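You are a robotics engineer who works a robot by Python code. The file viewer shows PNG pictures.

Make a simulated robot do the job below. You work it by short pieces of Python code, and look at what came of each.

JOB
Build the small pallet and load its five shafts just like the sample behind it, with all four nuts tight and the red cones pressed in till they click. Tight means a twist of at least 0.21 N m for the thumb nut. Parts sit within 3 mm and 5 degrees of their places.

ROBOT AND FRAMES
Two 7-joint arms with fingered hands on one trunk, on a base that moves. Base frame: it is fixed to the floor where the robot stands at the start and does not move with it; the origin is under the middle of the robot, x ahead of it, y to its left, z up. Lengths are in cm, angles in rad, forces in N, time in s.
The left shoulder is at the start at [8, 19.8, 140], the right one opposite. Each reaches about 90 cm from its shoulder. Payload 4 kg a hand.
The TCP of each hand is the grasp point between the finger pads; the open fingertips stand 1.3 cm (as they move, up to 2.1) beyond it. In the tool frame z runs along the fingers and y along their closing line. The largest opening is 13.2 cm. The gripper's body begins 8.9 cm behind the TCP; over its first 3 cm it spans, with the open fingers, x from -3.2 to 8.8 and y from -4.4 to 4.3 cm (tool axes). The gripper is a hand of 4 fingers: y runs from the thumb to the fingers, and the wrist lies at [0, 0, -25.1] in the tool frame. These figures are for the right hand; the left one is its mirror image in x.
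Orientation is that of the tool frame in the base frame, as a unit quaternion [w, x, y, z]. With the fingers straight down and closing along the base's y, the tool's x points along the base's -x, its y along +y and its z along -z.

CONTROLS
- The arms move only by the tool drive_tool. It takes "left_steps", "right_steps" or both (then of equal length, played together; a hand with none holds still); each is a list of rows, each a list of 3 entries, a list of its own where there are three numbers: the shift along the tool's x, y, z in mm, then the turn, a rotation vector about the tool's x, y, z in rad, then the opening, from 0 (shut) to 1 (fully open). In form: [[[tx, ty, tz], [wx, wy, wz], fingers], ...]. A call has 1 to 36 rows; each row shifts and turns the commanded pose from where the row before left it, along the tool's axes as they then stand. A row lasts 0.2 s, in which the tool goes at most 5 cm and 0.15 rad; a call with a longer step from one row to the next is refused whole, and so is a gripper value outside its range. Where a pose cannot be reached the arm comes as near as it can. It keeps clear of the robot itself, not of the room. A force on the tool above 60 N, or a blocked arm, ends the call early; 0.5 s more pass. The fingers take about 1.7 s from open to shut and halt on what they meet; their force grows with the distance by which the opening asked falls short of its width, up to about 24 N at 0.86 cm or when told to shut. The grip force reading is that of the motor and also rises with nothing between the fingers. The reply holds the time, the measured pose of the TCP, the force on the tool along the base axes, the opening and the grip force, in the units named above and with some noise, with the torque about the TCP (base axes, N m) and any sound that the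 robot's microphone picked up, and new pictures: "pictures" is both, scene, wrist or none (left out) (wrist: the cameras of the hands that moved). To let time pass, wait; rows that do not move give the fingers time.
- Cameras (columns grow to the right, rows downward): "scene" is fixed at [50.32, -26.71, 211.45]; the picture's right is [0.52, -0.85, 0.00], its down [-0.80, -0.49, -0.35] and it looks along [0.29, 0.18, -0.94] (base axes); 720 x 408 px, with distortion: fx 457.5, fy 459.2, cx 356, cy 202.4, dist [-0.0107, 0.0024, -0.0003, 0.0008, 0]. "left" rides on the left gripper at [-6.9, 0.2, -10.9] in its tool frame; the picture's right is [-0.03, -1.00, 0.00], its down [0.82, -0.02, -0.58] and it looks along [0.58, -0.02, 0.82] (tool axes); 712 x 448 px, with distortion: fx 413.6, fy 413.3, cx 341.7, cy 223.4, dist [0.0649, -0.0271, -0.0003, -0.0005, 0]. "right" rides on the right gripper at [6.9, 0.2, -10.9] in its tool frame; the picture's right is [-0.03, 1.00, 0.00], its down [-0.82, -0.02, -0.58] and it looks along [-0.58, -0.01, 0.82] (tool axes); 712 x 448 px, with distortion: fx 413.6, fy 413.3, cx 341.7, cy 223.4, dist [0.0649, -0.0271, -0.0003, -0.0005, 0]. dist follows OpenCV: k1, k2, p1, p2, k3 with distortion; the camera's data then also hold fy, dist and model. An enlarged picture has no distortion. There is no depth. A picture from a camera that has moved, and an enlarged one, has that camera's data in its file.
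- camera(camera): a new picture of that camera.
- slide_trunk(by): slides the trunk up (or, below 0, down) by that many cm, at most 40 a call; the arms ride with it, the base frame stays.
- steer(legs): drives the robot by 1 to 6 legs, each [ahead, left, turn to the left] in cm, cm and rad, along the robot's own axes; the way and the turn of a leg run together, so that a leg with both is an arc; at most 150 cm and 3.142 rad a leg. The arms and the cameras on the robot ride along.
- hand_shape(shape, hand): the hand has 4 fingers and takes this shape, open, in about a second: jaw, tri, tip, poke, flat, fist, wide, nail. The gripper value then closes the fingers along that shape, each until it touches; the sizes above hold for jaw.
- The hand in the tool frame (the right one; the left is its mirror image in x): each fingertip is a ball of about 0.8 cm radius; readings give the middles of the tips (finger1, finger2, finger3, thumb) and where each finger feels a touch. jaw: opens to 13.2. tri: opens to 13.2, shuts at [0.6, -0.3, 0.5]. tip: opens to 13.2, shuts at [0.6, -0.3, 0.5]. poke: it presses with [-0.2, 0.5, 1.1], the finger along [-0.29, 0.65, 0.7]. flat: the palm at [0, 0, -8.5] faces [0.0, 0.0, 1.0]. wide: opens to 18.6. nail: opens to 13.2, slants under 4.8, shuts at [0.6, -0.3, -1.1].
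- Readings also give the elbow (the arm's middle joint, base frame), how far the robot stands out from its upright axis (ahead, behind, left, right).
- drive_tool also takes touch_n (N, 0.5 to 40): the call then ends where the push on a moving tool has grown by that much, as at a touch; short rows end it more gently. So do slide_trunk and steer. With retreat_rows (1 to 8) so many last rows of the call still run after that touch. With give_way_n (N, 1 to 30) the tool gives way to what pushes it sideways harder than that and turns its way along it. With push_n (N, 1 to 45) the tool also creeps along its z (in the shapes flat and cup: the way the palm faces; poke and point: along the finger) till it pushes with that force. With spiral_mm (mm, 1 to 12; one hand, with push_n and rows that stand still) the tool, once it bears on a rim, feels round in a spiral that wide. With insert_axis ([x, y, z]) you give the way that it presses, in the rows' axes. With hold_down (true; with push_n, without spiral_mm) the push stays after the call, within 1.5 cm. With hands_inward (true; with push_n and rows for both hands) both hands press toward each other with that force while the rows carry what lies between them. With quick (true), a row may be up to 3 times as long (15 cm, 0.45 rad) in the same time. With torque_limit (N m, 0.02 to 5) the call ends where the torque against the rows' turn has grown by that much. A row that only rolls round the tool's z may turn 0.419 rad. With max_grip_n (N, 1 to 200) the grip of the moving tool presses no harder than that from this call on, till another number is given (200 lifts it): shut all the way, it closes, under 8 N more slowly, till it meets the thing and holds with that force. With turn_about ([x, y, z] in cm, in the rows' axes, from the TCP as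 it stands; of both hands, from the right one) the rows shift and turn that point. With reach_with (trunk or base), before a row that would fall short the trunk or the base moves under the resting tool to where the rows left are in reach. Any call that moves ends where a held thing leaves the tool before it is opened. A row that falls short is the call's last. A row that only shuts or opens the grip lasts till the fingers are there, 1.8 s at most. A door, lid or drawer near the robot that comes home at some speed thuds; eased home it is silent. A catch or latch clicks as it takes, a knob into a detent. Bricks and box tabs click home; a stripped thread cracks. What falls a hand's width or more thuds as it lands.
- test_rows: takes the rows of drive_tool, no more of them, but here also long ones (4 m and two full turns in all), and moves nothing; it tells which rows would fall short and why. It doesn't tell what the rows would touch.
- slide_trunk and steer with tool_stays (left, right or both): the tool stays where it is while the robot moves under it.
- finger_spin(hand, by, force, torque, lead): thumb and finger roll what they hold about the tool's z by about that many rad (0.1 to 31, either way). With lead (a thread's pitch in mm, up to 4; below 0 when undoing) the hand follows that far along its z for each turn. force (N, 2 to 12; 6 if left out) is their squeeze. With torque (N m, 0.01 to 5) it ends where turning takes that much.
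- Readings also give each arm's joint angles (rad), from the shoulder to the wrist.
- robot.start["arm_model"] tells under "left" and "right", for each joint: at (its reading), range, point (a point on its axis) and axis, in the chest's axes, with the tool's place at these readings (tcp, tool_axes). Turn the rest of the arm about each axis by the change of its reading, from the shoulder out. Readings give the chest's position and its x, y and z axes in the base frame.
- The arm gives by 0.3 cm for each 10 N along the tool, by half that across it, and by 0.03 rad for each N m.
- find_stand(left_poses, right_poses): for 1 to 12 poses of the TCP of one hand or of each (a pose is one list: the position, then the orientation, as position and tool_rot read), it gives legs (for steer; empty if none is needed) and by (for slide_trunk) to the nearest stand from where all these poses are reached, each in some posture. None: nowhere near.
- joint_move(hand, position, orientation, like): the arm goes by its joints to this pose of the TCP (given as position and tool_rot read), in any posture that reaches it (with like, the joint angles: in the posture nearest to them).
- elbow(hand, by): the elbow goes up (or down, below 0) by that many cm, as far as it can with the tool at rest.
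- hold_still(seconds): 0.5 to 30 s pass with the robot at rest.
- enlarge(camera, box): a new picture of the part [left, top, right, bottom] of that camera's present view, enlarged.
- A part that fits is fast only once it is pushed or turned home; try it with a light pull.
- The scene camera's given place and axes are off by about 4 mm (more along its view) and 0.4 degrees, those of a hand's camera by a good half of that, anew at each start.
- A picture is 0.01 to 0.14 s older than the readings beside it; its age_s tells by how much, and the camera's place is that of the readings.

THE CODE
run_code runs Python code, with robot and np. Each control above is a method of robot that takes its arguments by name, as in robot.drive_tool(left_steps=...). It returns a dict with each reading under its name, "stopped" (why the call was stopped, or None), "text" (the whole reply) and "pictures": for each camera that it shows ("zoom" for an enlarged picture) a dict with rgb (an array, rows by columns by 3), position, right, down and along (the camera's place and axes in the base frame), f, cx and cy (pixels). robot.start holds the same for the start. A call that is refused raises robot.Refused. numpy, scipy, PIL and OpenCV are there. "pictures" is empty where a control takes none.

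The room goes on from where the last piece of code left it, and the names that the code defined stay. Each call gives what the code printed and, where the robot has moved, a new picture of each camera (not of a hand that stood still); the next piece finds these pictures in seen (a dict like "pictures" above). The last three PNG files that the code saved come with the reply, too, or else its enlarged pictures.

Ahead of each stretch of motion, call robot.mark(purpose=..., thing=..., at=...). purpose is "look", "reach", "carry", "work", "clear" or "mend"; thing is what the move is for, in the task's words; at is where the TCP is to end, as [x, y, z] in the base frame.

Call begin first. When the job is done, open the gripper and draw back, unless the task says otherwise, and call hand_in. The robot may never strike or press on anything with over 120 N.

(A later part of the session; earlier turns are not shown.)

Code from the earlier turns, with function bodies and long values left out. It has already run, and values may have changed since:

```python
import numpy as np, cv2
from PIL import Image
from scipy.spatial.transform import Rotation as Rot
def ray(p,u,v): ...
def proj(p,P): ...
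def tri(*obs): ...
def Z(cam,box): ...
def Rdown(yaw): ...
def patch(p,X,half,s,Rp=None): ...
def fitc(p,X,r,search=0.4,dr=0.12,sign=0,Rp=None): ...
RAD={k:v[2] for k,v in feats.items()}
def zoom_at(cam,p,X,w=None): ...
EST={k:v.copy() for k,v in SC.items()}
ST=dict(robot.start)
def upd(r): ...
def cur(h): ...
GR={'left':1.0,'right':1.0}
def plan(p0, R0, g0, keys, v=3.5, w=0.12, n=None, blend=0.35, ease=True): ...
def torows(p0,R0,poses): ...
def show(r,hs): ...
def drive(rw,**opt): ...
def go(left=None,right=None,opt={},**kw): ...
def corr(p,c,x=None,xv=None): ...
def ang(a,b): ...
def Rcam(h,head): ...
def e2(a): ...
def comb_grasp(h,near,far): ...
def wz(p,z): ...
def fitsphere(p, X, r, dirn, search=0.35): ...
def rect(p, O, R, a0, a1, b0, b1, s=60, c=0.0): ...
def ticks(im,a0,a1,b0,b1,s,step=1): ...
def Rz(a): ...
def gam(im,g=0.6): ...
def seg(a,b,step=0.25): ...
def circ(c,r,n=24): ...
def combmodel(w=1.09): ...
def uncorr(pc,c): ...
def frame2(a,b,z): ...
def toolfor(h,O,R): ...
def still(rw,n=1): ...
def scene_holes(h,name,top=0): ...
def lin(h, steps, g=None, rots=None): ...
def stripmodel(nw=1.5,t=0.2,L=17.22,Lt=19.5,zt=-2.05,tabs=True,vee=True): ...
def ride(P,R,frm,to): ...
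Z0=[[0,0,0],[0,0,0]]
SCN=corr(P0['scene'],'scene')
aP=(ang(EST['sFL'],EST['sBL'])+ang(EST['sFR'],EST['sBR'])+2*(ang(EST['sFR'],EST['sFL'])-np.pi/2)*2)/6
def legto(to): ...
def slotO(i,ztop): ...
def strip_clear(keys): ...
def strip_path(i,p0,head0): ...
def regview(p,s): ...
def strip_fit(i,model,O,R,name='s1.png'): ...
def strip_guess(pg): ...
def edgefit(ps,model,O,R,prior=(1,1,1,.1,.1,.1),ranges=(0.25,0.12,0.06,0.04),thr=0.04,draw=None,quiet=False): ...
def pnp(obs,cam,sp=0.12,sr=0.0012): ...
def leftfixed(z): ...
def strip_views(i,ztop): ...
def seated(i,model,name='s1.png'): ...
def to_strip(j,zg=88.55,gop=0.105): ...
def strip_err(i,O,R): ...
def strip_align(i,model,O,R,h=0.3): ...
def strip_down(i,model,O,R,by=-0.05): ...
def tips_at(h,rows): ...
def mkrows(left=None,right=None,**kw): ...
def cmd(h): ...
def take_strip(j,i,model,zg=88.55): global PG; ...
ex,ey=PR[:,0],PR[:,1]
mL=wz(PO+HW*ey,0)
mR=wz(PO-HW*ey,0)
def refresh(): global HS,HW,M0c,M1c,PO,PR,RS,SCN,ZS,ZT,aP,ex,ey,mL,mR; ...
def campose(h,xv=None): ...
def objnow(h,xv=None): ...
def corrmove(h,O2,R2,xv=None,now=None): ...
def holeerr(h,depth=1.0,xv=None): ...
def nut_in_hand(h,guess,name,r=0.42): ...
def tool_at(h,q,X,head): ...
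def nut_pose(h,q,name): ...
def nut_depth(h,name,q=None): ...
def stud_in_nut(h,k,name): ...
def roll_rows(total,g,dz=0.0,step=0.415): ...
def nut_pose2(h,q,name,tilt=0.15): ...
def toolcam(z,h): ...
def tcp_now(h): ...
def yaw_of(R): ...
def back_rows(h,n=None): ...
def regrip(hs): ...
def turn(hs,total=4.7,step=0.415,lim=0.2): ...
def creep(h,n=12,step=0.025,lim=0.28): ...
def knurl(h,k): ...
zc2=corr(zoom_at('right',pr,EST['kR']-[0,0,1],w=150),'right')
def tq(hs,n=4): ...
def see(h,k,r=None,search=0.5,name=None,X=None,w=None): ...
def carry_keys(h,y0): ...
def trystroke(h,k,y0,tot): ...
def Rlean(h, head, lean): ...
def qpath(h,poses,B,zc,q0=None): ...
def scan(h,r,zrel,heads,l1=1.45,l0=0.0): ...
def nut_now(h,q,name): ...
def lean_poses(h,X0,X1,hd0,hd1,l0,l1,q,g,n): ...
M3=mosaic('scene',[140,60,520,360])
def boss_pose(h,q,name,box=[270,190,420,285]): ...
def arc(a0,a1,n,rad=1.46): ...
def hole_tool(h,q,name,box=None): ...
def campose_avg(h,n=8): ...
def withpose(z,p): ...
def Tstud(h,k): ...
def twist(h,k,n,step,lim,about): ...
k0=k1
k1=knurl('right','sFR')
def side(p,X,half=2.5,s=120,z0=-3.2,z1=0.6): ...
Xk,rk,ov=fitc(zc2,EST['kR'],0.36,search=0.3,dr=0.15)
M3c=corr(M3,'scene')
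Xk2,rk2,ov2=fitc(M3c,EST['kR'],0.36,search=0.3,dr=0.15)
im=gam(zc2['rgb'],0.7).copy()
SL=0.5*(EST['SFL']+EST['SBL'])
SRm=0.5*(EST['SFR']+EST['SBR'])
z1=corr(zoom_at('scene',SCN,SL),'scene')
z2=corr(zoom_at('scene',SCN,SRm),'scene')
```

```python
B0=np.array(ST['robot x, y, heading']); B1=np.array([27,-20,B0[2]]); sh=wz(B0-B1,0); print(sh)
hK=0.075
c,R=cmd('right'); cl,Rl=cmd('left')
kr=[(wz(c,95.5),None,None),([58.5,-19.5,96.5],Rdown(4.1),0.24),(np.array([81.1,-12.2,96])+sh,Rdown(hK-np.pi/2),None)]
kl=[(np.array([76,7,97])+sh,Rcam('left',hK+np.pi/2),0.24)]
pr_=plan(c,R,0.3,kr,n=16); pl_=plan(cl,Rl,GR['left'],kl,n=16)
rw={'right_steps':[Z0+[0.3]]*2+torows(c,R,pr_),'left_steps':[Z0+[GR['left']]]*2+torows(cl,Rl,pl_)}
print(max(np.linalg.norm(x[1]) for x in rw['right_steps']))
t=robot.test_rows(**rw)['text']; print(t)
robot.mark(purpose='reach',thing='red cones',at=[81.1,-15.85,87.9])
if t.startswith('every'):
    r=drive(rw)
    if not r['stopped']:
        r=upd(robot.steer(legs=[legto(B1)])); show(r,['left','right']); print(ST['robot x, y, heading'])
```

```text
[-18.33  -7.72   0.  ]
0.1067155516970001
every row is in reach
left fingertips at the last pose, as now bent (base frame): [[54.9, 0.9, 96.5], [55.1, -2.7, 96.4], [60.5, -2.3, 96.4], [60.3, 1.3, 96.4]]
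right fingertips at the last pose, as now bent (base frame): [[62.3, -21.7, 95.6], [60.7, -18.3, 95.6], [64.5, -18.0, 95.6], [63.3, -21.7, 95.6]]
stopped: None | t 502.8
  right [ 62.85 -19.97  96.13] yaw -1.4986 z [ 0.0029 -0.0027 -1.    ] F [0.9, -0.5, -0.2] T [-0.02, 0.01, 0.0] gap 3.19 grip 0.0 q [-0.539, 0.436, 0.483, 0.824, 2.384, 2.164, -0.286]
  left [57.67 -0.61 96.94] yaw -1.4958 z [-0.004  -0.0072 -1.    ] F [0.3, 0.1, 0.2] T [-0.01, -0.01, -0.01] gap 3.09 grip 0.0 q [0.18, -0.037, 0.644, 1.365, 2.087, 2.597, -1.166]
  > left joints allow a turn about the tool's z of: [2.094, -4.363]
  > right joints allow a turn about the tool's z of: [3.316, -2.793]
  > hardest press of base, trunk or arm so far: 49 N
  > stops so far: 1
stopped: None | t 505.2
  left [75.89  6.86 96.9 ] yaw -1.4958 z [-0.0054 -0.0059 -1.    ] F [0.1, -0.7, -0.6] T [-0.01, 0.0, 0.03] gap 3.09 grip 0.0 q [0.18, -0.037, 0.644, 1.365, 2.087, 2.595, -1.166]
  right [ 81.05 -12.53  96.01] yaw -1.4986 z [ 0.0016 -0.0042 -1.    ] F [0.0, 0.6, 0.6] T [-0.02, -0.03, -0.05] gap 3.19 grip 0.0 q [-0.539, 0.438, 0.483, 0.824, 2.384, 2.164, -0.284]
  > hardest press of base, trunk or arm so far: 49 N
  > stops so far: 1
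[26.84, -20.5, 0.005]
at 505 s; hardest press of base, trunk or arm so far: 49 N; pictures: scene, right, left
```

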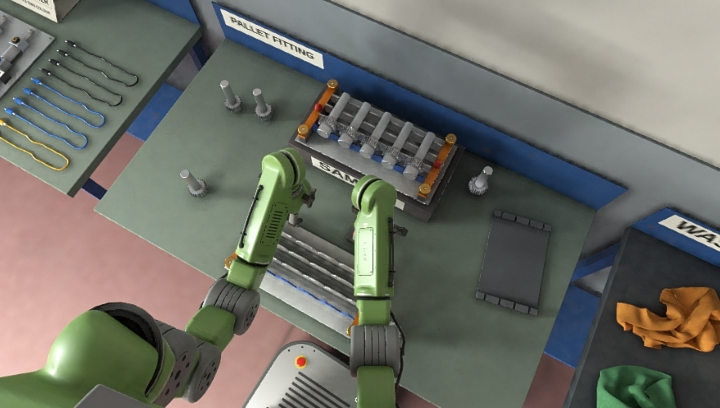

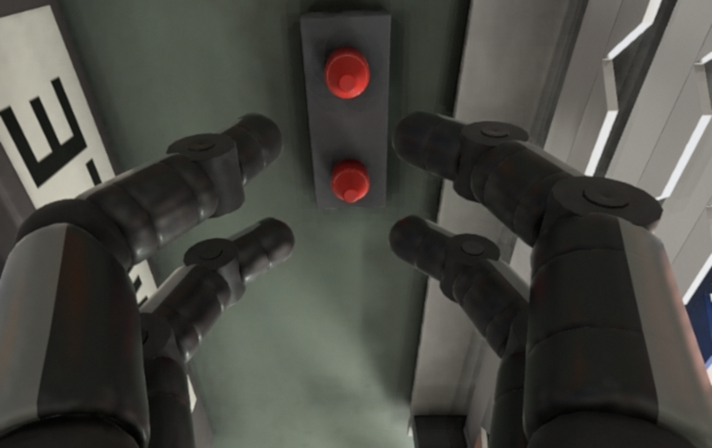

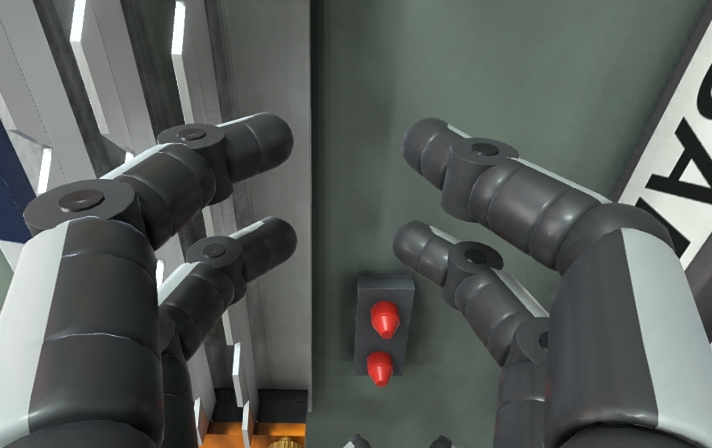

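```python
for k in('kR','kL'):
    obs=[]
    for h in('right','left'):
        z=corr(zoom_at(h,campose(h),EST[k]),h); X,rr,ov=fitc(z,EST[k],0.4,search=0.35,dr=0.08); obs.append((z,*proj(z,X)[0])); print(k,h,X.round(2),round(rr,3))
        if k=='kL' and h=='left': zl=z
    X,rr,ov=fitc(M3c,EST[k],0.39,search=0.3,dr=0.08); obs.append((M3c,*proj(M3c,X)[0])); print(k,'scene',X.round(2),round(rr,3)); X,e=tri(*obs); print('  tri',X.round(2),e); EST[k+'t']=X
Image.fromarray(side(zl,EST['kLt'],half=3,s=110,z0=-5.5,z1=0.8)).save('a.png')
pt=toolcam(robot.camera(camera='right')['pictures']['right'],'right')
def capfit(p1,p2):
    o,r1=ray(pt,*p1); o2,r2=ray(pt,*p2); o2=o2+np.array([3.6,0,0]); A=np.stack([r1,-r2],1); s=np.linalg.lstsq(A,o2-o,rcond=None)[0]; return (o+s[0]*r1).round(2),(o2+s[1]*r2).round(2)
print('distal joint cap -y',capfit((191,146),(207,250)),' +y',capfit((492,132),(470,244)),ST['right_fingertips'])
o,r1=ray(pt,600,197)
for xx in(2.9,3.1,3.3): print('middle cap',(o+r1*(xx-o[0])/r1[0]).round(2))
for px in((458,130),(528,135),(540,195),(660,207)):
    o,r1=ray(pt,*px); print(px,(o+r1*(2.9-o[0])/r1[0]).round(2))
```

```text
kR right [ 80.98 -14.19  88.86] 0.367
kR left [ 80.95 -14.2   88.86] 0.423
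kR scene [ 80.94 -14.05  88.86] 0.386
  tri [ 80.95 -14.13  88.88] [0.077, 0.027, 0.082]
kL right [80.49 -8.64 88.85] 0.366
kL left [80.46 -8.69 88.85] 0.402
kL scene [80.44 -8.48 88.85] 0.376
  tri [80.45 -8.58 88.89] [0.083, 0.046, 0.097]
distal joint cap -y (array([ 2.12, -4.05, -0.22]), array([ 2.15, -4.34, -0.33]))  +y (array([ 2.61,  3.91, -0.84]), array([ 2.61,  3.92, -0.85])) [[1.85, 2.39, 0.51], [-1.76, 2.41, 0.53], [-1.79, -2.42, 0.52], [1.81, -2.37, 0.44]]
middle cap [ 2.9   4.65 -4.49]
middle cap [ 3.1   4.43 -4.81]
middle cap [ 3.3   4.2  -5.12]
(458, 130) [ 2.9   2.9  -1.34]
(528, 135) [ 2.9   4.4  -1.75]
(540, 195) [ 2.9   3.67 -4.38]
(660, 207) [ 2.9   5.44 -4.85]
at 505 s; hardest press of base, trunk or arm so far: 49 N; pictures: a.png
```

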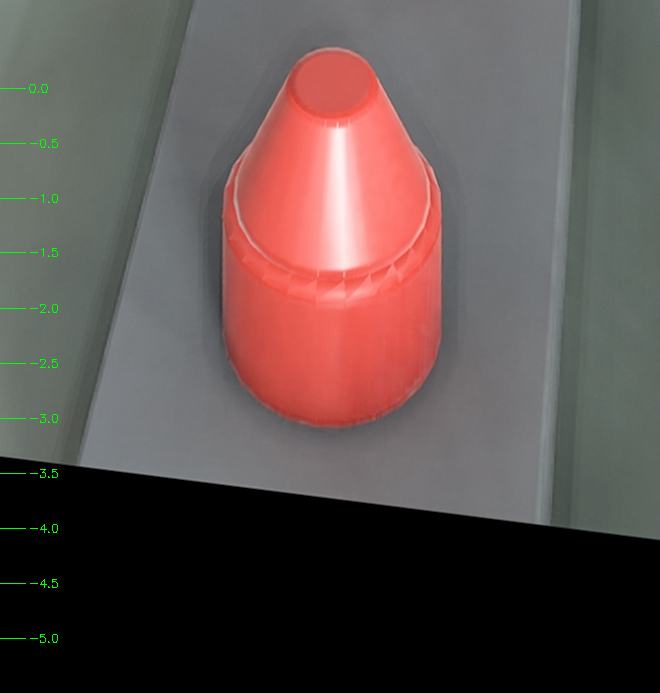

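```python
KR=np.array([80.98,-14.17,88.87]); KL=np.array([80.46,-8.64,88.87])
qK=np.array([-1.8,0,0.])
PK,RK=tool_at('right',qK,wz(KR,89.6),hK-np.pi/2)
r=go(None,[(PK+[0,0.4,2.2],None,None),(PK,RK,None)],v=2.0)
def tip_tool(h,q,name,w=150):
    zt0=toolcam(robot.camera(camera=h)['pictures'][h],h); zt=toolcam(zoom_at(h,zt0,np.array(q,float)+[0,0,1.2],w=w),h)
    Xt,rt,ov=fitc(zt,np.array(q,float),0.385,search=0.4,dr=0.08)
    im=gam(zt['rgb'],0.7).copy()
    for u_,v_ in proj(zt,Xt+np.vstack([circ([0,0,0],0.4,24),circ([0,0,1.15],1.0,48),circ([0,0,2.22],1.0,48)])[:,:3]): cv2.circle(im,(int(round(u_)),int(round(v_))),1,(0,255,0),-1)
    Image.fromarray(im).save(name); print(h,'cone tip in tool',Xt.round(3),round(rt,3)); return Xt
P,R=cur('right'); Xt=tip_tool('right',[-1.8,0,P[2]-88.87],'r.png')
```

```text
stopped: None | t 507.0
  right [ 81.09 -16.07  89.6 ] yaw -1.4986 z [ 0.0016 -0.0042 -1.    ] F [0.6, 1.5, 0.0] T [0.01, -0.02, 0.01] gap 3.19 grip 0.0 q [-0.482, 0.419, 0.363, 0.822, 2.501, 1.955, -0.227]
  > right joints allow a turn about the tool's z of: [3.142, -2.793]
  > hardest press of base, trunk or arm so far: 49 N
  > stops so far: 1
right cone tip in tool [-1.87   0.015  0.73 ] 0.366
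at 507 s; hardest press of base, trunk or arm so far: 49 N; pictures: scene, right, r.png
```

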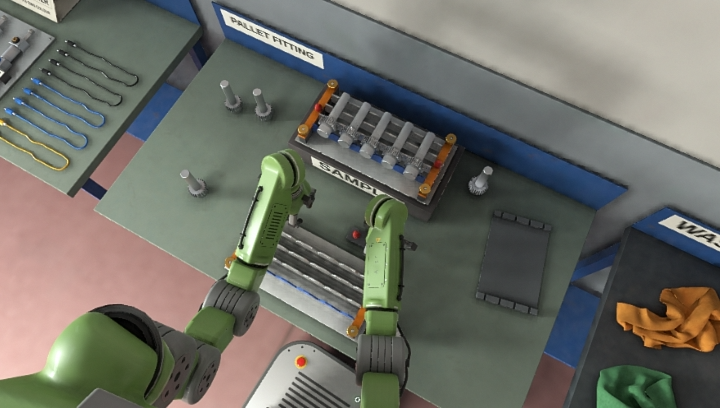

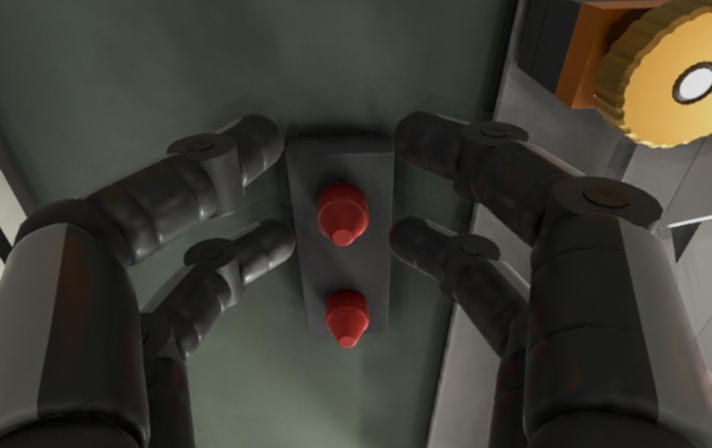

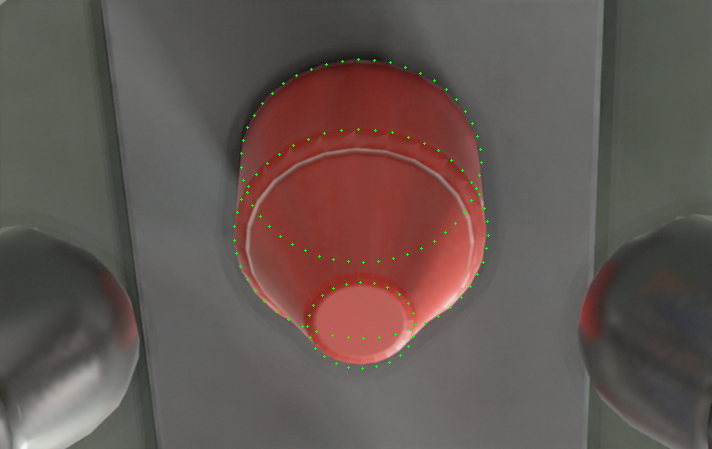

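```python
g=GR['right']
r=drive({'right_steps':[[[-0.4,0,6],[0,0,0],g],[[0,0,5],[0,0,0],g],[[0,0,2.5],[0,0,0],g],[[0,0,1.5],[0,0,0],g],[[0,0,0.8],[0,0,0],g]]},touch_n=3)
r=drive({'right_steps':[Z0+[0.0]]*4},max_grip_n=12)
P,R=cur('right'); Xt=tip_tool('right',[-1.8,0,P[2]-88.87],'r0.png')
robot.mark(purpose='carry',thing='right red cone',at=[float(x) for x in wz(mR-1.8*ey,91.6)])
r=drive(lin('right',[[0,0,0.3],[0,0,0.5],[0,0,0.7],[0,0,0.8]]))
Xt2=tip_tool('right',Xt,'r.png',w=170); print(ST['right_fingertips'])
```

```text
stopped: None | t 508.4
  right [ 81.09 -15.92  87.95] yaw -1.4986 z [ 0.0029 -0.0027 -1.    ] F [0.9, 0.5, 0.0] T [0.01, 0.04, 0.01] gap 3.19 grip 0.1 q [-0.483, 0.447, 0.312, 0.792, 2.536, 1.883, -0.187]
  > right joints allow a turn about the tool's z of: [3.142, -2.793]
  > hardest press of base, trunk or arm so far: 49 N
  > stops so far: 1
stopped: None | t 514.1
  right [ 81.09 -15.91  87.95] yaw -1.4986 z [ 0.0029 -0.0027 -1.    ] F [-1.1, -1.3, -0.1] T [-0.02, -0.03, -0.05] gap 0.43 grip 12.0 q [-0.483, 0.447, 0.312, 0.794, 2.538, 1.883, -0.188]
  > left_mean force: [0.03, -0.12, 0.06]
  > right_mean force: [-0.04, -0.02, 0.17]
  > right_touch: [-, [-1.82, 1.03, 0.34], [-1.87, -0.99, 0.39], -]
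  > right joints allow a turn about the tool's z of: [3.142, -2.793]
  > hardest press of base, trunk or arm so far: 49 N
  > stops so far: 1
right cone tip in tool [-1.796  0.08  -0.92 ] 0.375
stopped: None | t 515.3
  right [ 81.05 -15.96  90.3 ] yaw -1.4986 z [ 0.0016 -0.0042 -1.    ] F [0.3, -0.1, -0.6] T [0.0, 0.0, -0.03] gap 0.42 grip 11.7 q [-0.483, 0.41, 0.38, 0.833, 2.485, 1.983, -0.239]
  > right_touch: [-, [-1.78, 0.97, 0.25], [-1.96, -1.0, 0.43], -]
  > right joints allow a turn about the tool's z of: [3.142, -2.793]
  > hardest press of base, trunk or arm so far: 49 N
  > stops so far: 1
right cone tip in tool [-1.794  0.071 -0.92 ] 0.377
[[1.84, 0.73, 0.53], [-1.75, 1.61, 0.3], [-1.83, -1.52, 0.28], [1.89, -0.39, 0.46]]
at 515 s; hardest press of base, trunk or arm so far: 49 N; pictures: scene, right, r0.png, r.png
```

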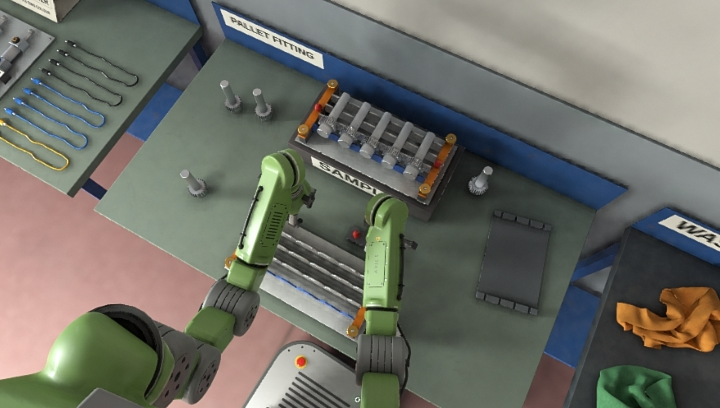

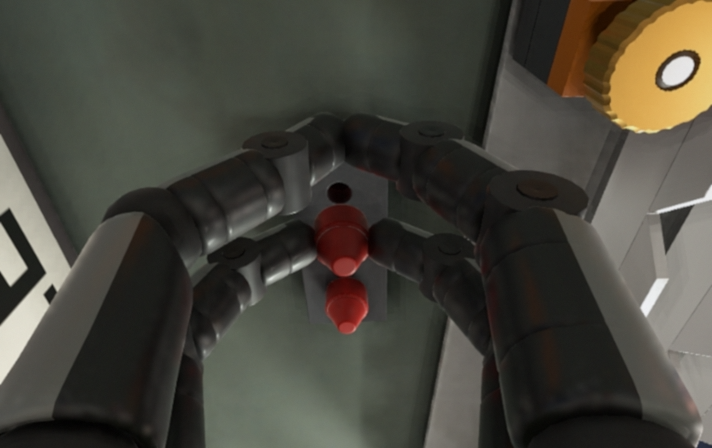

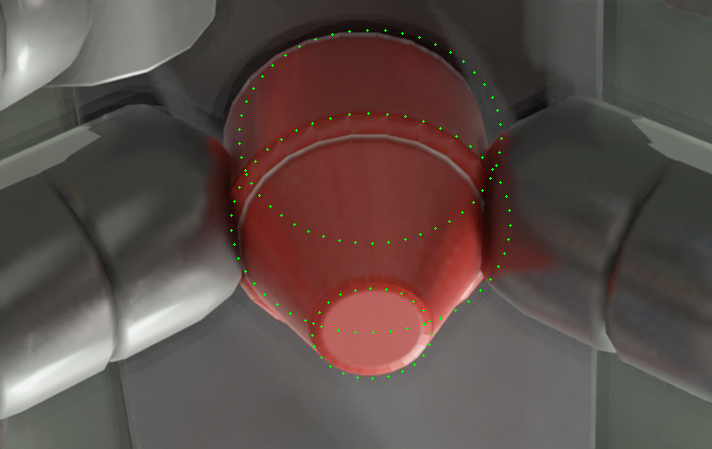

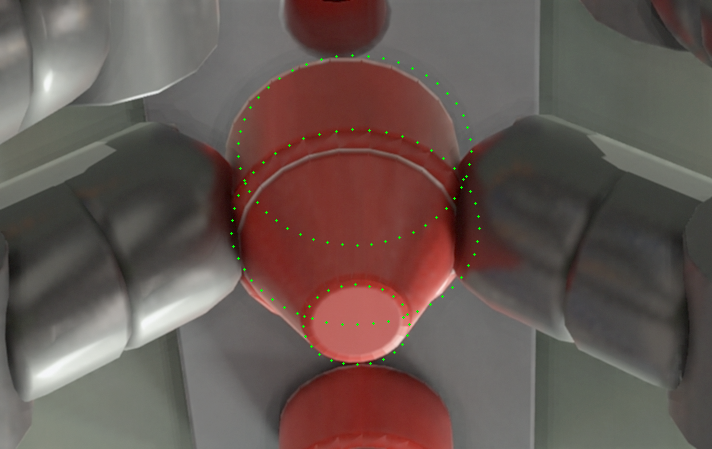

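```python
P,R=cur('right'); Xc=P+R@np.array([-1.8,0,1.3])
zl=corr(zoom_at('left',campose('left'),Xc),'left')
Image.fromarray(side(zl,Xc,half=3,s=110,z0=-3.5,z1=3)).save('a.png')
for k,X in(('mL',mL),('mR',mR)):
    Xh,rr,ov=fitc(M3c,wz(X,90.25),0.43,search=0.3,dr=0.15); EST[k]=Xh; RAD[k]=rr; print(k,Xh.round(2),(Xh-wz(X,90.25)).round(2),round(rr,3))
for k in('sFL','sBL','sFR','sBR'): see('scene',k,r=0.42,search=0.3,X=wz(EST[k],91.83))
see('scene','mL'); see('scene','mR')
```

```text
mL [63.55 15.8  90.25] [-0.02 -0.03  0.  ] 0.428
mR [ 65.87 -21.09  90.25] [ 0.04 -0.06  0.  ] 0.427
scene sFL [55.3  15.34 91.83] [0.02 0.01 0.  ] 0.423
scene sBL [72.11 16.08 91.83] [ 0.25 -0.26  0.  ] 0.435
scene sFR [ 57.51 -21.53  91.83] [-0.03  0.01  0.  ] 0.431
scene sBR [ 73.89 -20.75  91.83] [-0.2  -0.23  0.  ] 0.42
scene mL [63.03 16.32 90.25] [-0.52  0.52  0.  ] 0.337
scene mR [ 66.07 -21.65  90.25] [ 0.2  -0.56  0.  ] 0.427
at 515 s; hardest press of base, trunk or arm so far: 49 N; pictures: a.png
```

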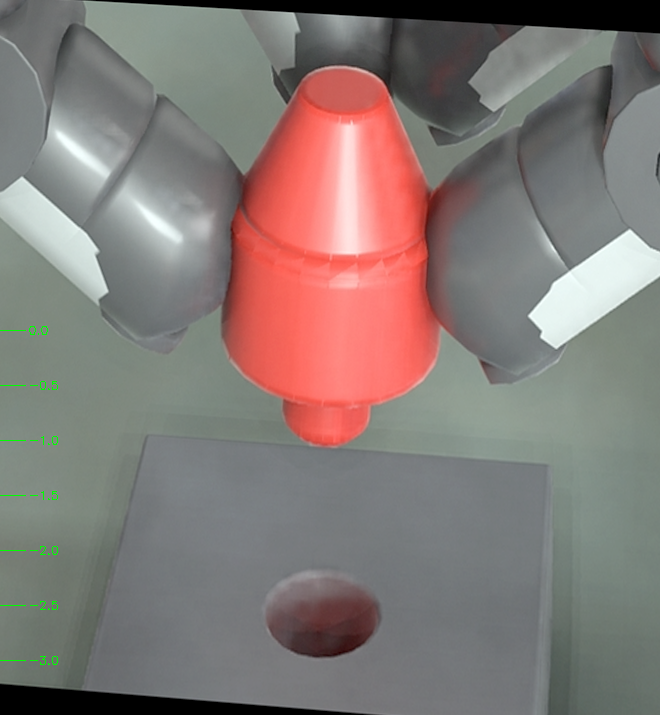

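```python
def align(R,a):
    v=R@(np.array(a,float)/np.linalg.norm(a)); w=np.cross(v,[0,0,1.]); return Rot.from_rotvec(w/max(np.linalg.norm(w),1e-9)*np.arcsin(np.linalg.norm(w))).as_matrix()@R
CONE={'right':dict(tip=np.array([-1.795,0.075,-0.92]),a=np.array([0,0.04,-1.]))}
def pin(h): return CONE[h]['tip']-3.05*CONE[h]['a']/np.linalg.norm(CONE[h]['a'])
Rr=align(Rcam('right',aP-np.pi/2),CONE['right']['a']); Pr=wz(EST['mR'],91.3)-Rr@pin('right'); print(Pr)
c,R=cmd('right')
PL,RL=tool_at('left',np.array([1.8,0,0]),wz(KL,89.6),hK+np.pi/2)
rw=mkrows([([79.5,-3,95],None,None),(PL+[0,0,2.2],RL,None),(PL,None,None)],[(wz(c+[-1.5,-0.7,0],95.6),None,None),(wz(Pr+[1.5,0.5,0],95.8),Rr,None),(Pr,None,None)],v=2.3)
t=robot.test_rows(**rw)['text']; print(len(rw['left_steps']),t)
if t.startswith('every'):
    r=drive(rw)
    P,R=cur('left'); XtL=tip_tool('left',[1.8,0,P[2]-88.87],'l.png')
    Xt2=tip_tool('right',CONE['right']['tip'],'r.png',w=200)
```

```text
[ 66.01466863 -22.87512238  93.42773752]
12 every row is in reach
left fingertips at the last pose, as now bent (base frame): [[77.8, -5.2, 89.1], [78.1, -8.8, 89.0], [82.8, -8.5, 89.1], [82.6, -4.9, 89.1]]
right fingertips at the last pose, as now bent (base frame): [[65.4, -24.7, 93.0], [64.3, -21.2, 93.2], [67.4, -21.0, 93.1], [66.5, -24.8, 92.9]]
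stopped: None | t 518.8
  left [80.12 -6.9  89.62] yaw -1.4958 z [ 0. -0. -1.] F [-0.4, 0.2, 0.4] T [-0.01, -0.01, 0.0] gap 3.08 grip 0.0 q [-0.141, 0.22, 0.286, 1.244, 2.375, 2.18, -0.553]
  right [ 66.02 -23.02  93.43] yaw -1.5072 z [-0.0452 -0.0014 -0.999 ] F [0.5, -0.5, -0.5] T [-0.02, -0.04, 0.01] gap 0.42 grip 11.5 q [-0.492, -0.312, 0.824, 1.351, 2.224, 2.44, -0.501]
  > right_touch: [-, [-1.84, 1.01, 0.35], [-1.91, -1.06, 0.39], -]
  > left joints allow a turn about the tool's z of: [2.443, -3.491]
  > right joints allow a turn about the tool's z of: [3.665, -2.793]
  > hardest press of base, trunk or arm so far: 49 N
  > stops so far: 1
left cone tip in tool [ 1.63 -0.08  0.75] 0.424
right cone tip in tool [-1.772  0.097 -0.92 ] 0.368
at 519 s; hardest press of base, trunk or arm so far: 49 N; pictures: scene, right, left, l.png, r.png
```

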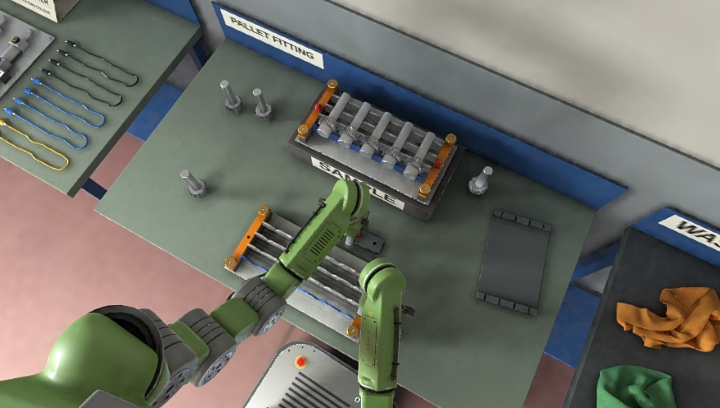

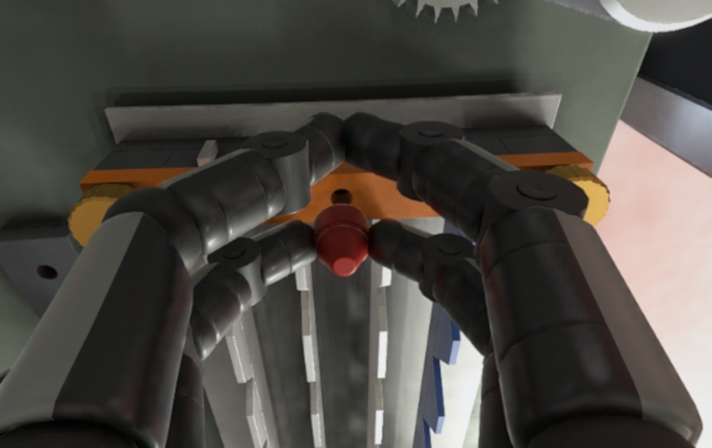

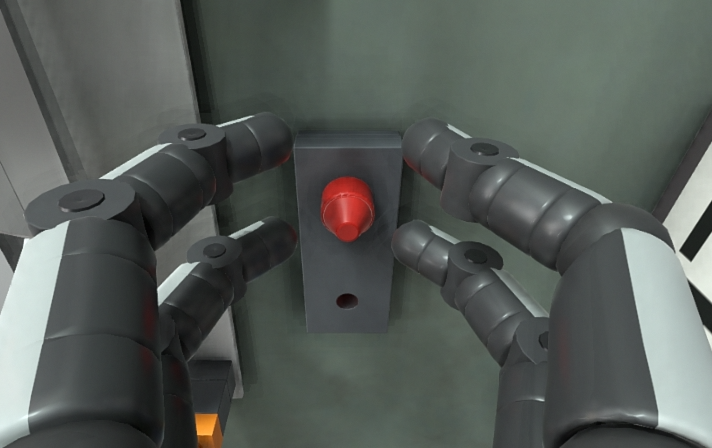

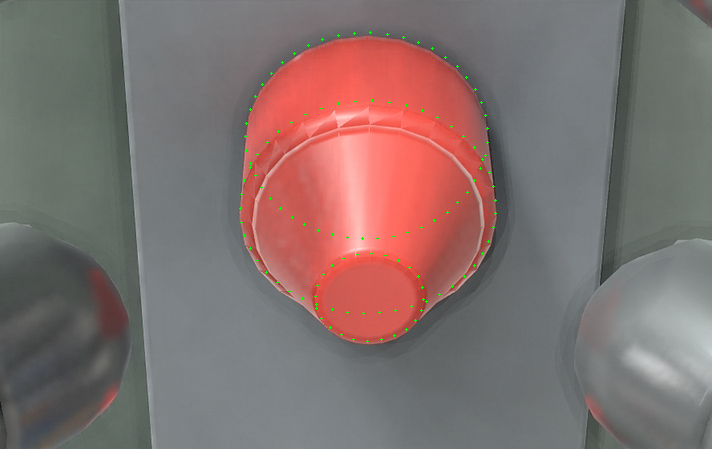

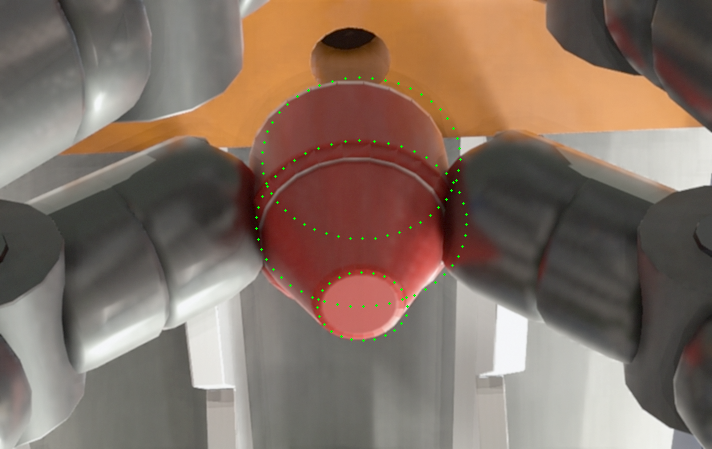

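```python
def arcm(c,r,a0,a1,n):
    t=np.linspace(a0,a1,n); return np.c_[np.array(c)+r*np.c_[np.cos(t),np.sin(t),0*t],-np.sin(t),np.cos(t),0*t]
def cone_fit(h,name,hole=None,w=150):
    s=1 if h=='right' else -1; a0=0 if s>0 else np.pi; C=CONE[h]
    zt0=toolcam(robot.camera(camera=h)['pictures'][h],h); zt=toolcam(zoom_at(h,zt0,C['tip']+[0,0,1.9],w=w+30),h)
    m=np.vstack([circ([0,0,0],0.345,24),arcm([0,0,-1.02],0.895,a0-1.4,a0+1.4,30),arcm([0,0,-2.2],0.99,a0-1.3,a0+1.3,30)])
    a=C['a']/np.linalg.norm(C['a']); xa=np.array([1,0,0.])-a*a[0]; xa/=np.linalg.norm(xa); R0=np.stack([xa,np.cross(a,xa),a],1)
    O,Rn=edgefit([zt],m,C['tip'],R0,prior=(.2,.2,.03,.1,.1,.001),ranges=(0.08,0.05,0.03),thr=0.02,quiet=True)
    C['tip']=O; C['a']=Rn[:,2]; im=gam(zt['rgb'],0.7).copy(); pts=O+m[:,:3]@Rn.T
    P,R=cur(h); print(h,'tip',O.round(3),'axis',Rn[:,2].round(3),'axis in base',(R@Rn[:,2]).round(3),'pin',pin(h).round(3)); d=None
    if hole is not None:
        Xg=R.T@(np.array(hole)-P); Xh,Rh=edgefit([zt],arcm([0,0,0],0.428,a0-1.7,a0+1.7,30),Xg,R.T@Rz(yaw_of(R))@np.diag([1,1,1.]),prior=(.3,.3,.001,.001,.001,.001),ranges=(0.2,0.1,0.05),quiet=True)
        pts=np.vstack([pts,Xh+circ([0,0,0],0.428,24)[:,:3]@Rh.T]); d=R@(Xh-pin(h)); print('hole - pin in base',d.round(3),'model',(R@(Xg-pin(h))).round(3))
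    for u_,v_ in proj(zt,pts): cv2.circle(im,(int(round(u_)),int(round(v_))),1,(0,255,0),-1)
    Image.fromarray(cv2.resize(im,None,fx=1.5,fy=1.5)).save(name); return d
d=cone_fit('right','r.png',EST['mR'])
```

```text
right tip [-1.746  0.07  -0.921] axis [ 0.042  0.046 -0.998] axis in base [ 0.002 -0.043  0.999] pin [-1.873 -0.069  2.123]
hole - pin in base [-0.101 -0.135 -1.059] model [-0.007  0.064 -1.059]
at 519 s; hardest press of base, trunk or arm so far: 49 N; pictures: r.png
```

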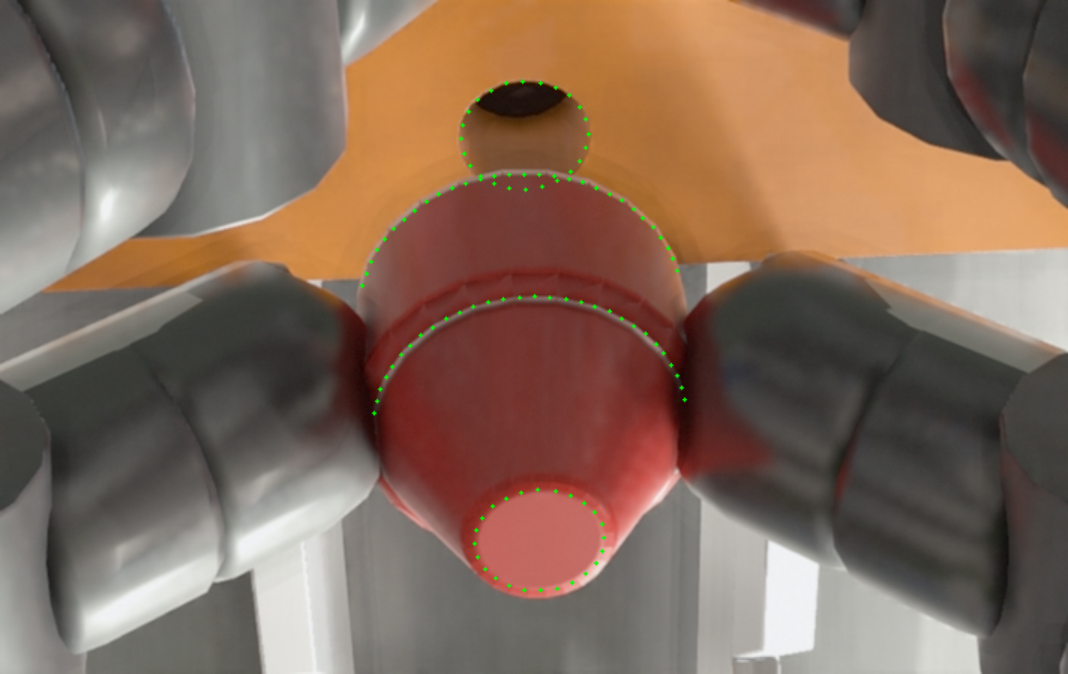

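```python
robot.mark(purpose='work',thing='right red cone: press in',at=[66.0,-22.9,91.55])
r=drive(lin('right',[[-0.10,-0.09,-0.35],[0,0,-0.3]]+[[0,0,-0.12]]*11),touch_n=4)
P,R=cur('right'); print('pin end z',(P+R@pin('right')).round(2))
cone_fit('right','r.png')
```

```text
stopped: None | t 521.9
  right [ 65.93 -22.95  91.46] yaw -1.5072 z [-0.0452 -0.0014 -0.999 ] F [-0.6, -0.1, 2.4] T [0.08, -0.01, 0.01] gap 0.25 grip 12.0 q [-0.494, -0.293, 0.752, 1.358, 2.283, 2.356, -0.44]
  > right_touch: [-, -, [-1.82, -1.03, 1.18], -]
  > right joints allow a turn about the tool's z of: [3.491, -2.793]
  > hardest press of base, trunk or arm so far: 49 N
  > stops so far: 1
pin end z [ 65.78 -21.08  89.34]
right tip [-1.823  0.134 -0.922] axis [-0.009  0.054 -0.998] axis in base [-0.009  0.007  1.   ] pin [-1.796 -0.032  2.123]
at 522 s; hardest press of base, trunk or arm so far: 49 N; pictures: scene, right, r.png
```

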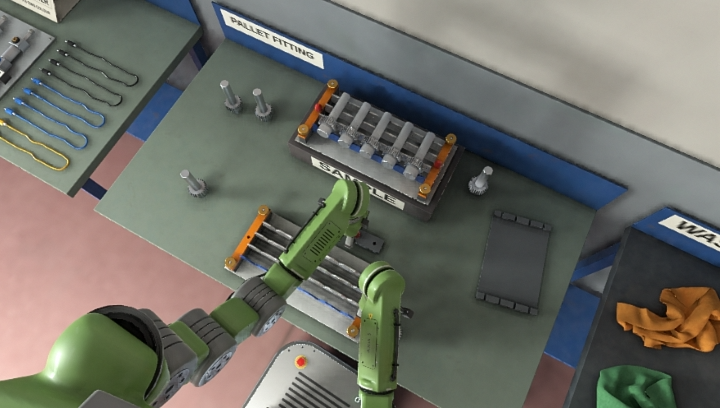

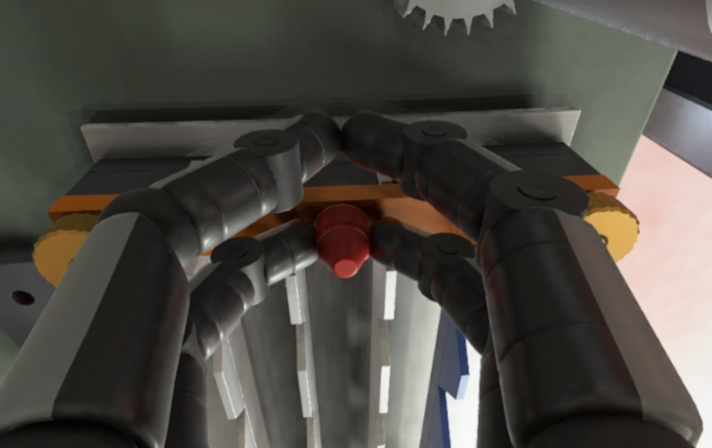

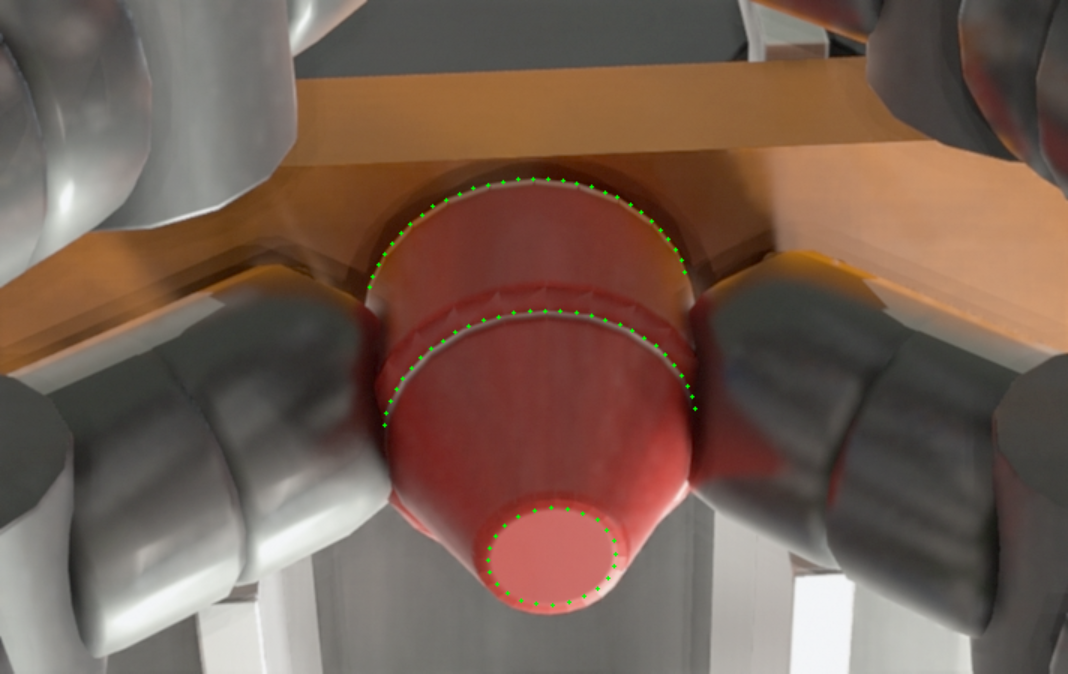

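```python
c,R=cmd('right'); P,_=cur('right'); Xc=P+R@CONE['right']['tip']; print(Xc)
Rv=Rcam('right',aP-np.pi/2); Pv=wz(c+R@np.array([-1.8,0.06,0.4]),0)-wz(Rv@np.array([-1.8,0,0]),0); Pv[2]=92.1
rows=[Z0+[0.2]]+torows(c,R,[(Pv,Rv,0.2)])+[Z0+[0.0]]*5
r=drive({'right_steps':rows},max_grip_n=200); print(ST['right_fingertips'])
if not r['stopped']:
    r=drive({'right_steps':[[[0,0,1.0],[0,0,0],0.0]]*10},touch_n=22); print(ST['right_fingertips']); print(r['text'])
    Image.fromarray(gam(Z('right',[255,175,435,288])['rgb'],0.7)).save('r.png')
```

```text
[ 65.72208116 -21.1359983   92.38589586]
stopped: None | t 526.0
  right [ 65.92 -22.92  92.24] yaw -1.5086 z [-5.7e-03 -2.0e-04 -1.0e+00] F [-0.1, -0.7, -0.4] T [0.01, 0.01, 0.0] gap 0.36 grip 16.3 q [-0.508, -0.326, 0.766, 1.407, 2.271, 2.346, -0.424]
  > left_mean force: [0.01, 0.11, 0.15]
  > right_mean force: [-0.19, -0.06, 0.85]
  > right_touch: [-, [-1.88, 0.69, 0.65], [-1.8, -0.75, 0.59], -]
  > right joints allow a turn about the tool's z of: [3.491, -2.793]
  > heard: snap
  > hardest press of base, trunk or arm so far: 49 N
  > stops so far: 1
[[1.78, 0.55, 0.35], [-1.82, 1.24, 0.42], [-1.77, -1.36, 0.3], [1.91, -0.5, 0.39]]
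stopped: None | t 528.5
  right [ 66.05 -22.86  92.02] yaw -1.5058 z [-0.0017  0.0098 -1.    ] F [-4.1, -1.9, 15.3] T [0.28, 0.11, 0.09] gap 0.56 grip 7.8 q [-0.499, -0.316, 0.75, 1.407, 2.295, 2.323, -0.417]
  > right_touch: [-, [-1.87, 0.91, 0.61], [-1.77, -0.62, 0.52], -]
  > right joints allow a turn about the tool's z of: [3.491, -2.793]
  > hardest press of base, trunk or arm so far: 49 N
  > stops so far: 1
[[1.78, 0.55, 0.35], [-1.75, 1.31, 0.35], [-1.76, -1.17, 0.34], [1.91, -0.5, 0.39]]
clock: 528.5
left_position: [80.07, -6.92, 89.57]
left_tool_rot: [-0.001, 0.733, -0.68, -0.001]
left_ft_force: [0.0, -0.2, -0.7]
left_torque: [0.02, 0.0, 0.01]
left_finger_gap: 3.08
left_grip_force: 0.0
left_shape: tip
left_fingertips: [[-1.8, 2.43, 0.52], [1.84, 2.44, 0.58], [1.85, -2.4, 0.46], [-1.81, -2.41, 0.64]]
left_joint angles: [-0.14, 0.225, 0.284, 1.239, 2.379, 2.176, -0.552]
left_elbow: [49.89, -2.86, 112.62]
right_position: [66.05, -22.86, 92.02]
right_tool_rot: [-0.003, 0.73, -0.684, -0.004]
right_ft_force: [-4.1, -1.9, 15.3]
right_torque: [0.28, 0.11, 0.09]
right_finger_gap: 0.56
right_grip_force: 7.8
right_shape: tip
right_fingertips: [[1.78, 0.55, 0.35], [-1.75, 1.31, 0.35], [-1.76, -1.17, 0.34], [1.91, -0.5, 0.39]]
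right_touch: [-, [-1.87, 0.91, 0.61], [-1.77, -0.62, 0.52], -]
right_joint angles: [-0.499, -0.316, 0.75, 1.407, 2.295, 2.323, -0.417]
right_elbow: [39.33, -37.71, 112.4]
right joints allow a turn about the tool's z of: [3.491, -2.793]
trunk travel left (down, up): [-83.1, 0.9]
robot x, y, heading: [26.83, -20.51, 0.005]
stands out: [59.7, 27.5, 27.5, 29.9]
chest position: [26.9, -20.46, 142.24]
chest axes: [[1.0, 0.003, -0.0001], [-0.003, 1.0, 0.0002], [0.0001, -0.0002, 1.0]]
hardest press of base, trunk or arm so far: 49 N
stops so far: 1
at 529 s; hardest press of base, trunk or arm so far: 49 N; pictures: scene, right, r.png
```

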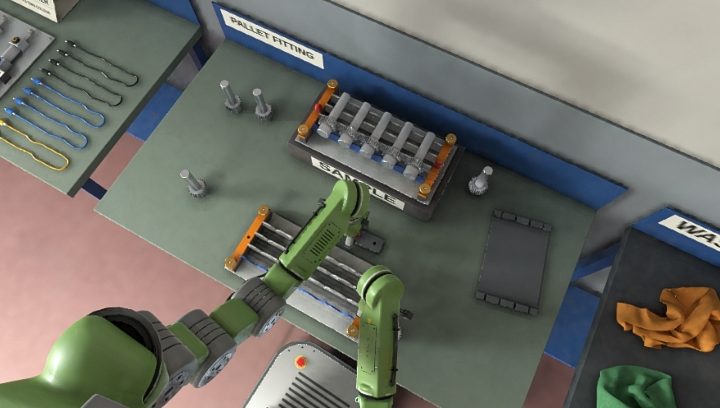

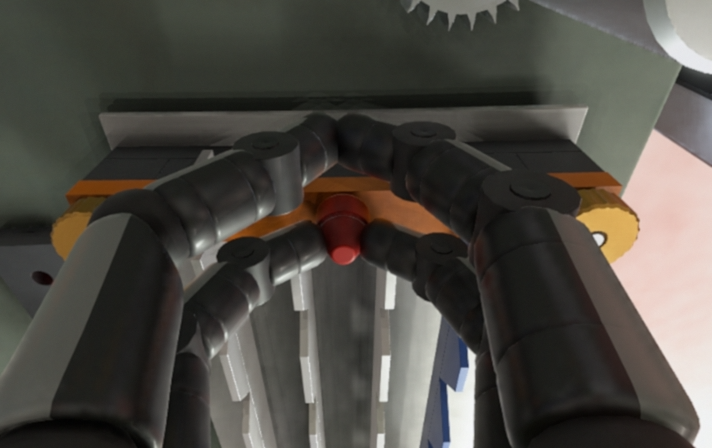

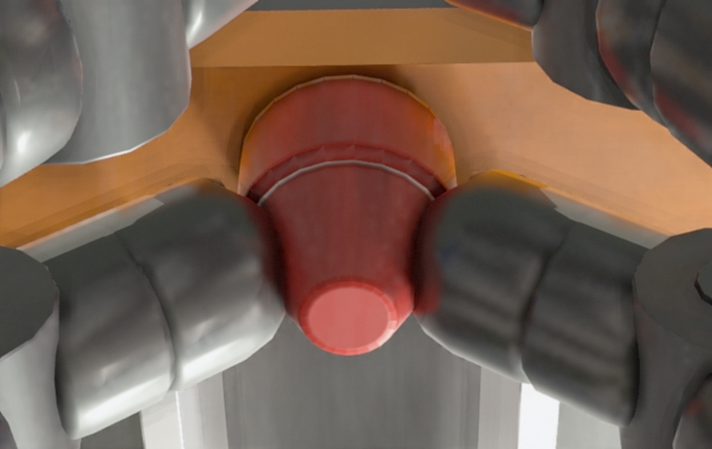

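```python
c,R=cmd('right')
rows=torows(c,R,[(wz(c,92.05),R,0.0),(wz(c,92.05),R,0.2),(wz(c,91.68),R,0.2)])+[Z0+[0.0]]*4
r=drive({'right_steps':rows},max_grip_n=12)
za=Z('right',[255,175,435,288])
r=drive({'right_steps':[[[0,0,-0.6],[0,0,0],0.0]]*5+[Z0+[0.0]]*2},touch_n=4)
zb=Z('right',[255,175,435,288])
Image.fromarray(np.hstack([gam(za['rgb'],0.7),gam(zb['rgb'],0.7)])).save('r.png')
```

```text
stopped: None | t 531.7
  right [ 65.82 -23.    91.72] yaw -1.5086 z [-0.0042 -0.0015 -1.    ] F [0.3, -0.6, -1.3] T [-0.03, -0.02, 0.01] gap 0.64 grip 12.3 q [-0.506, -0.323, 0.749, 1.407, 2.285, 2.325, -0.41]
  > left_mean force: [0.07, 0.2, 0.03]
  > right_mean force: [0.33, 0.3, -1.2]
  > right_touch: [-, [-1.83, 0.9, 0.47], [-1.79, -1.06, 0.48], -]
  > right joints allow a turn about the tool's z of: [3.491, -2.793]
  > hardest press of base, trunk or arm so far: 49 N
  > stops so far: 1
stopped: stopped in row 5 (right hand): the force on the tool changed by as much as was asked; the commanded pose now lies on the row's line, as far along as the tool got | t 533.7
  right [ 65.8  -22.98  91.77] yaw -1.5086 z [-0.0042 -0.0015 -1.    ] F [0.6, -1.3, -2.0] T [-0.06, 0.0, -0.01] gap 0.62 grip 12.0 q [-0.51, -0.323, 0.75, 1.408, 2.281, 2.327, -0.41]
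  > right_touch: [-, [-1.81, 0.89, 0.55], [-1.81, -1.05, 0.43], -]
  > right joints allow a turn about the tool's z of: [3.491, -2.793]
  > hardest press of base, trunk or arm so far: 49 N
  > stops so far: 1
  > stopped in row 5 (right hand): the force on the tool changed by as much as was asked; the commanded pose now lies on the row's line, as far along as the tool got
at 534 s; hardest press of base, trunk or arm so far: 49 N; pictures: scene, r.png
```

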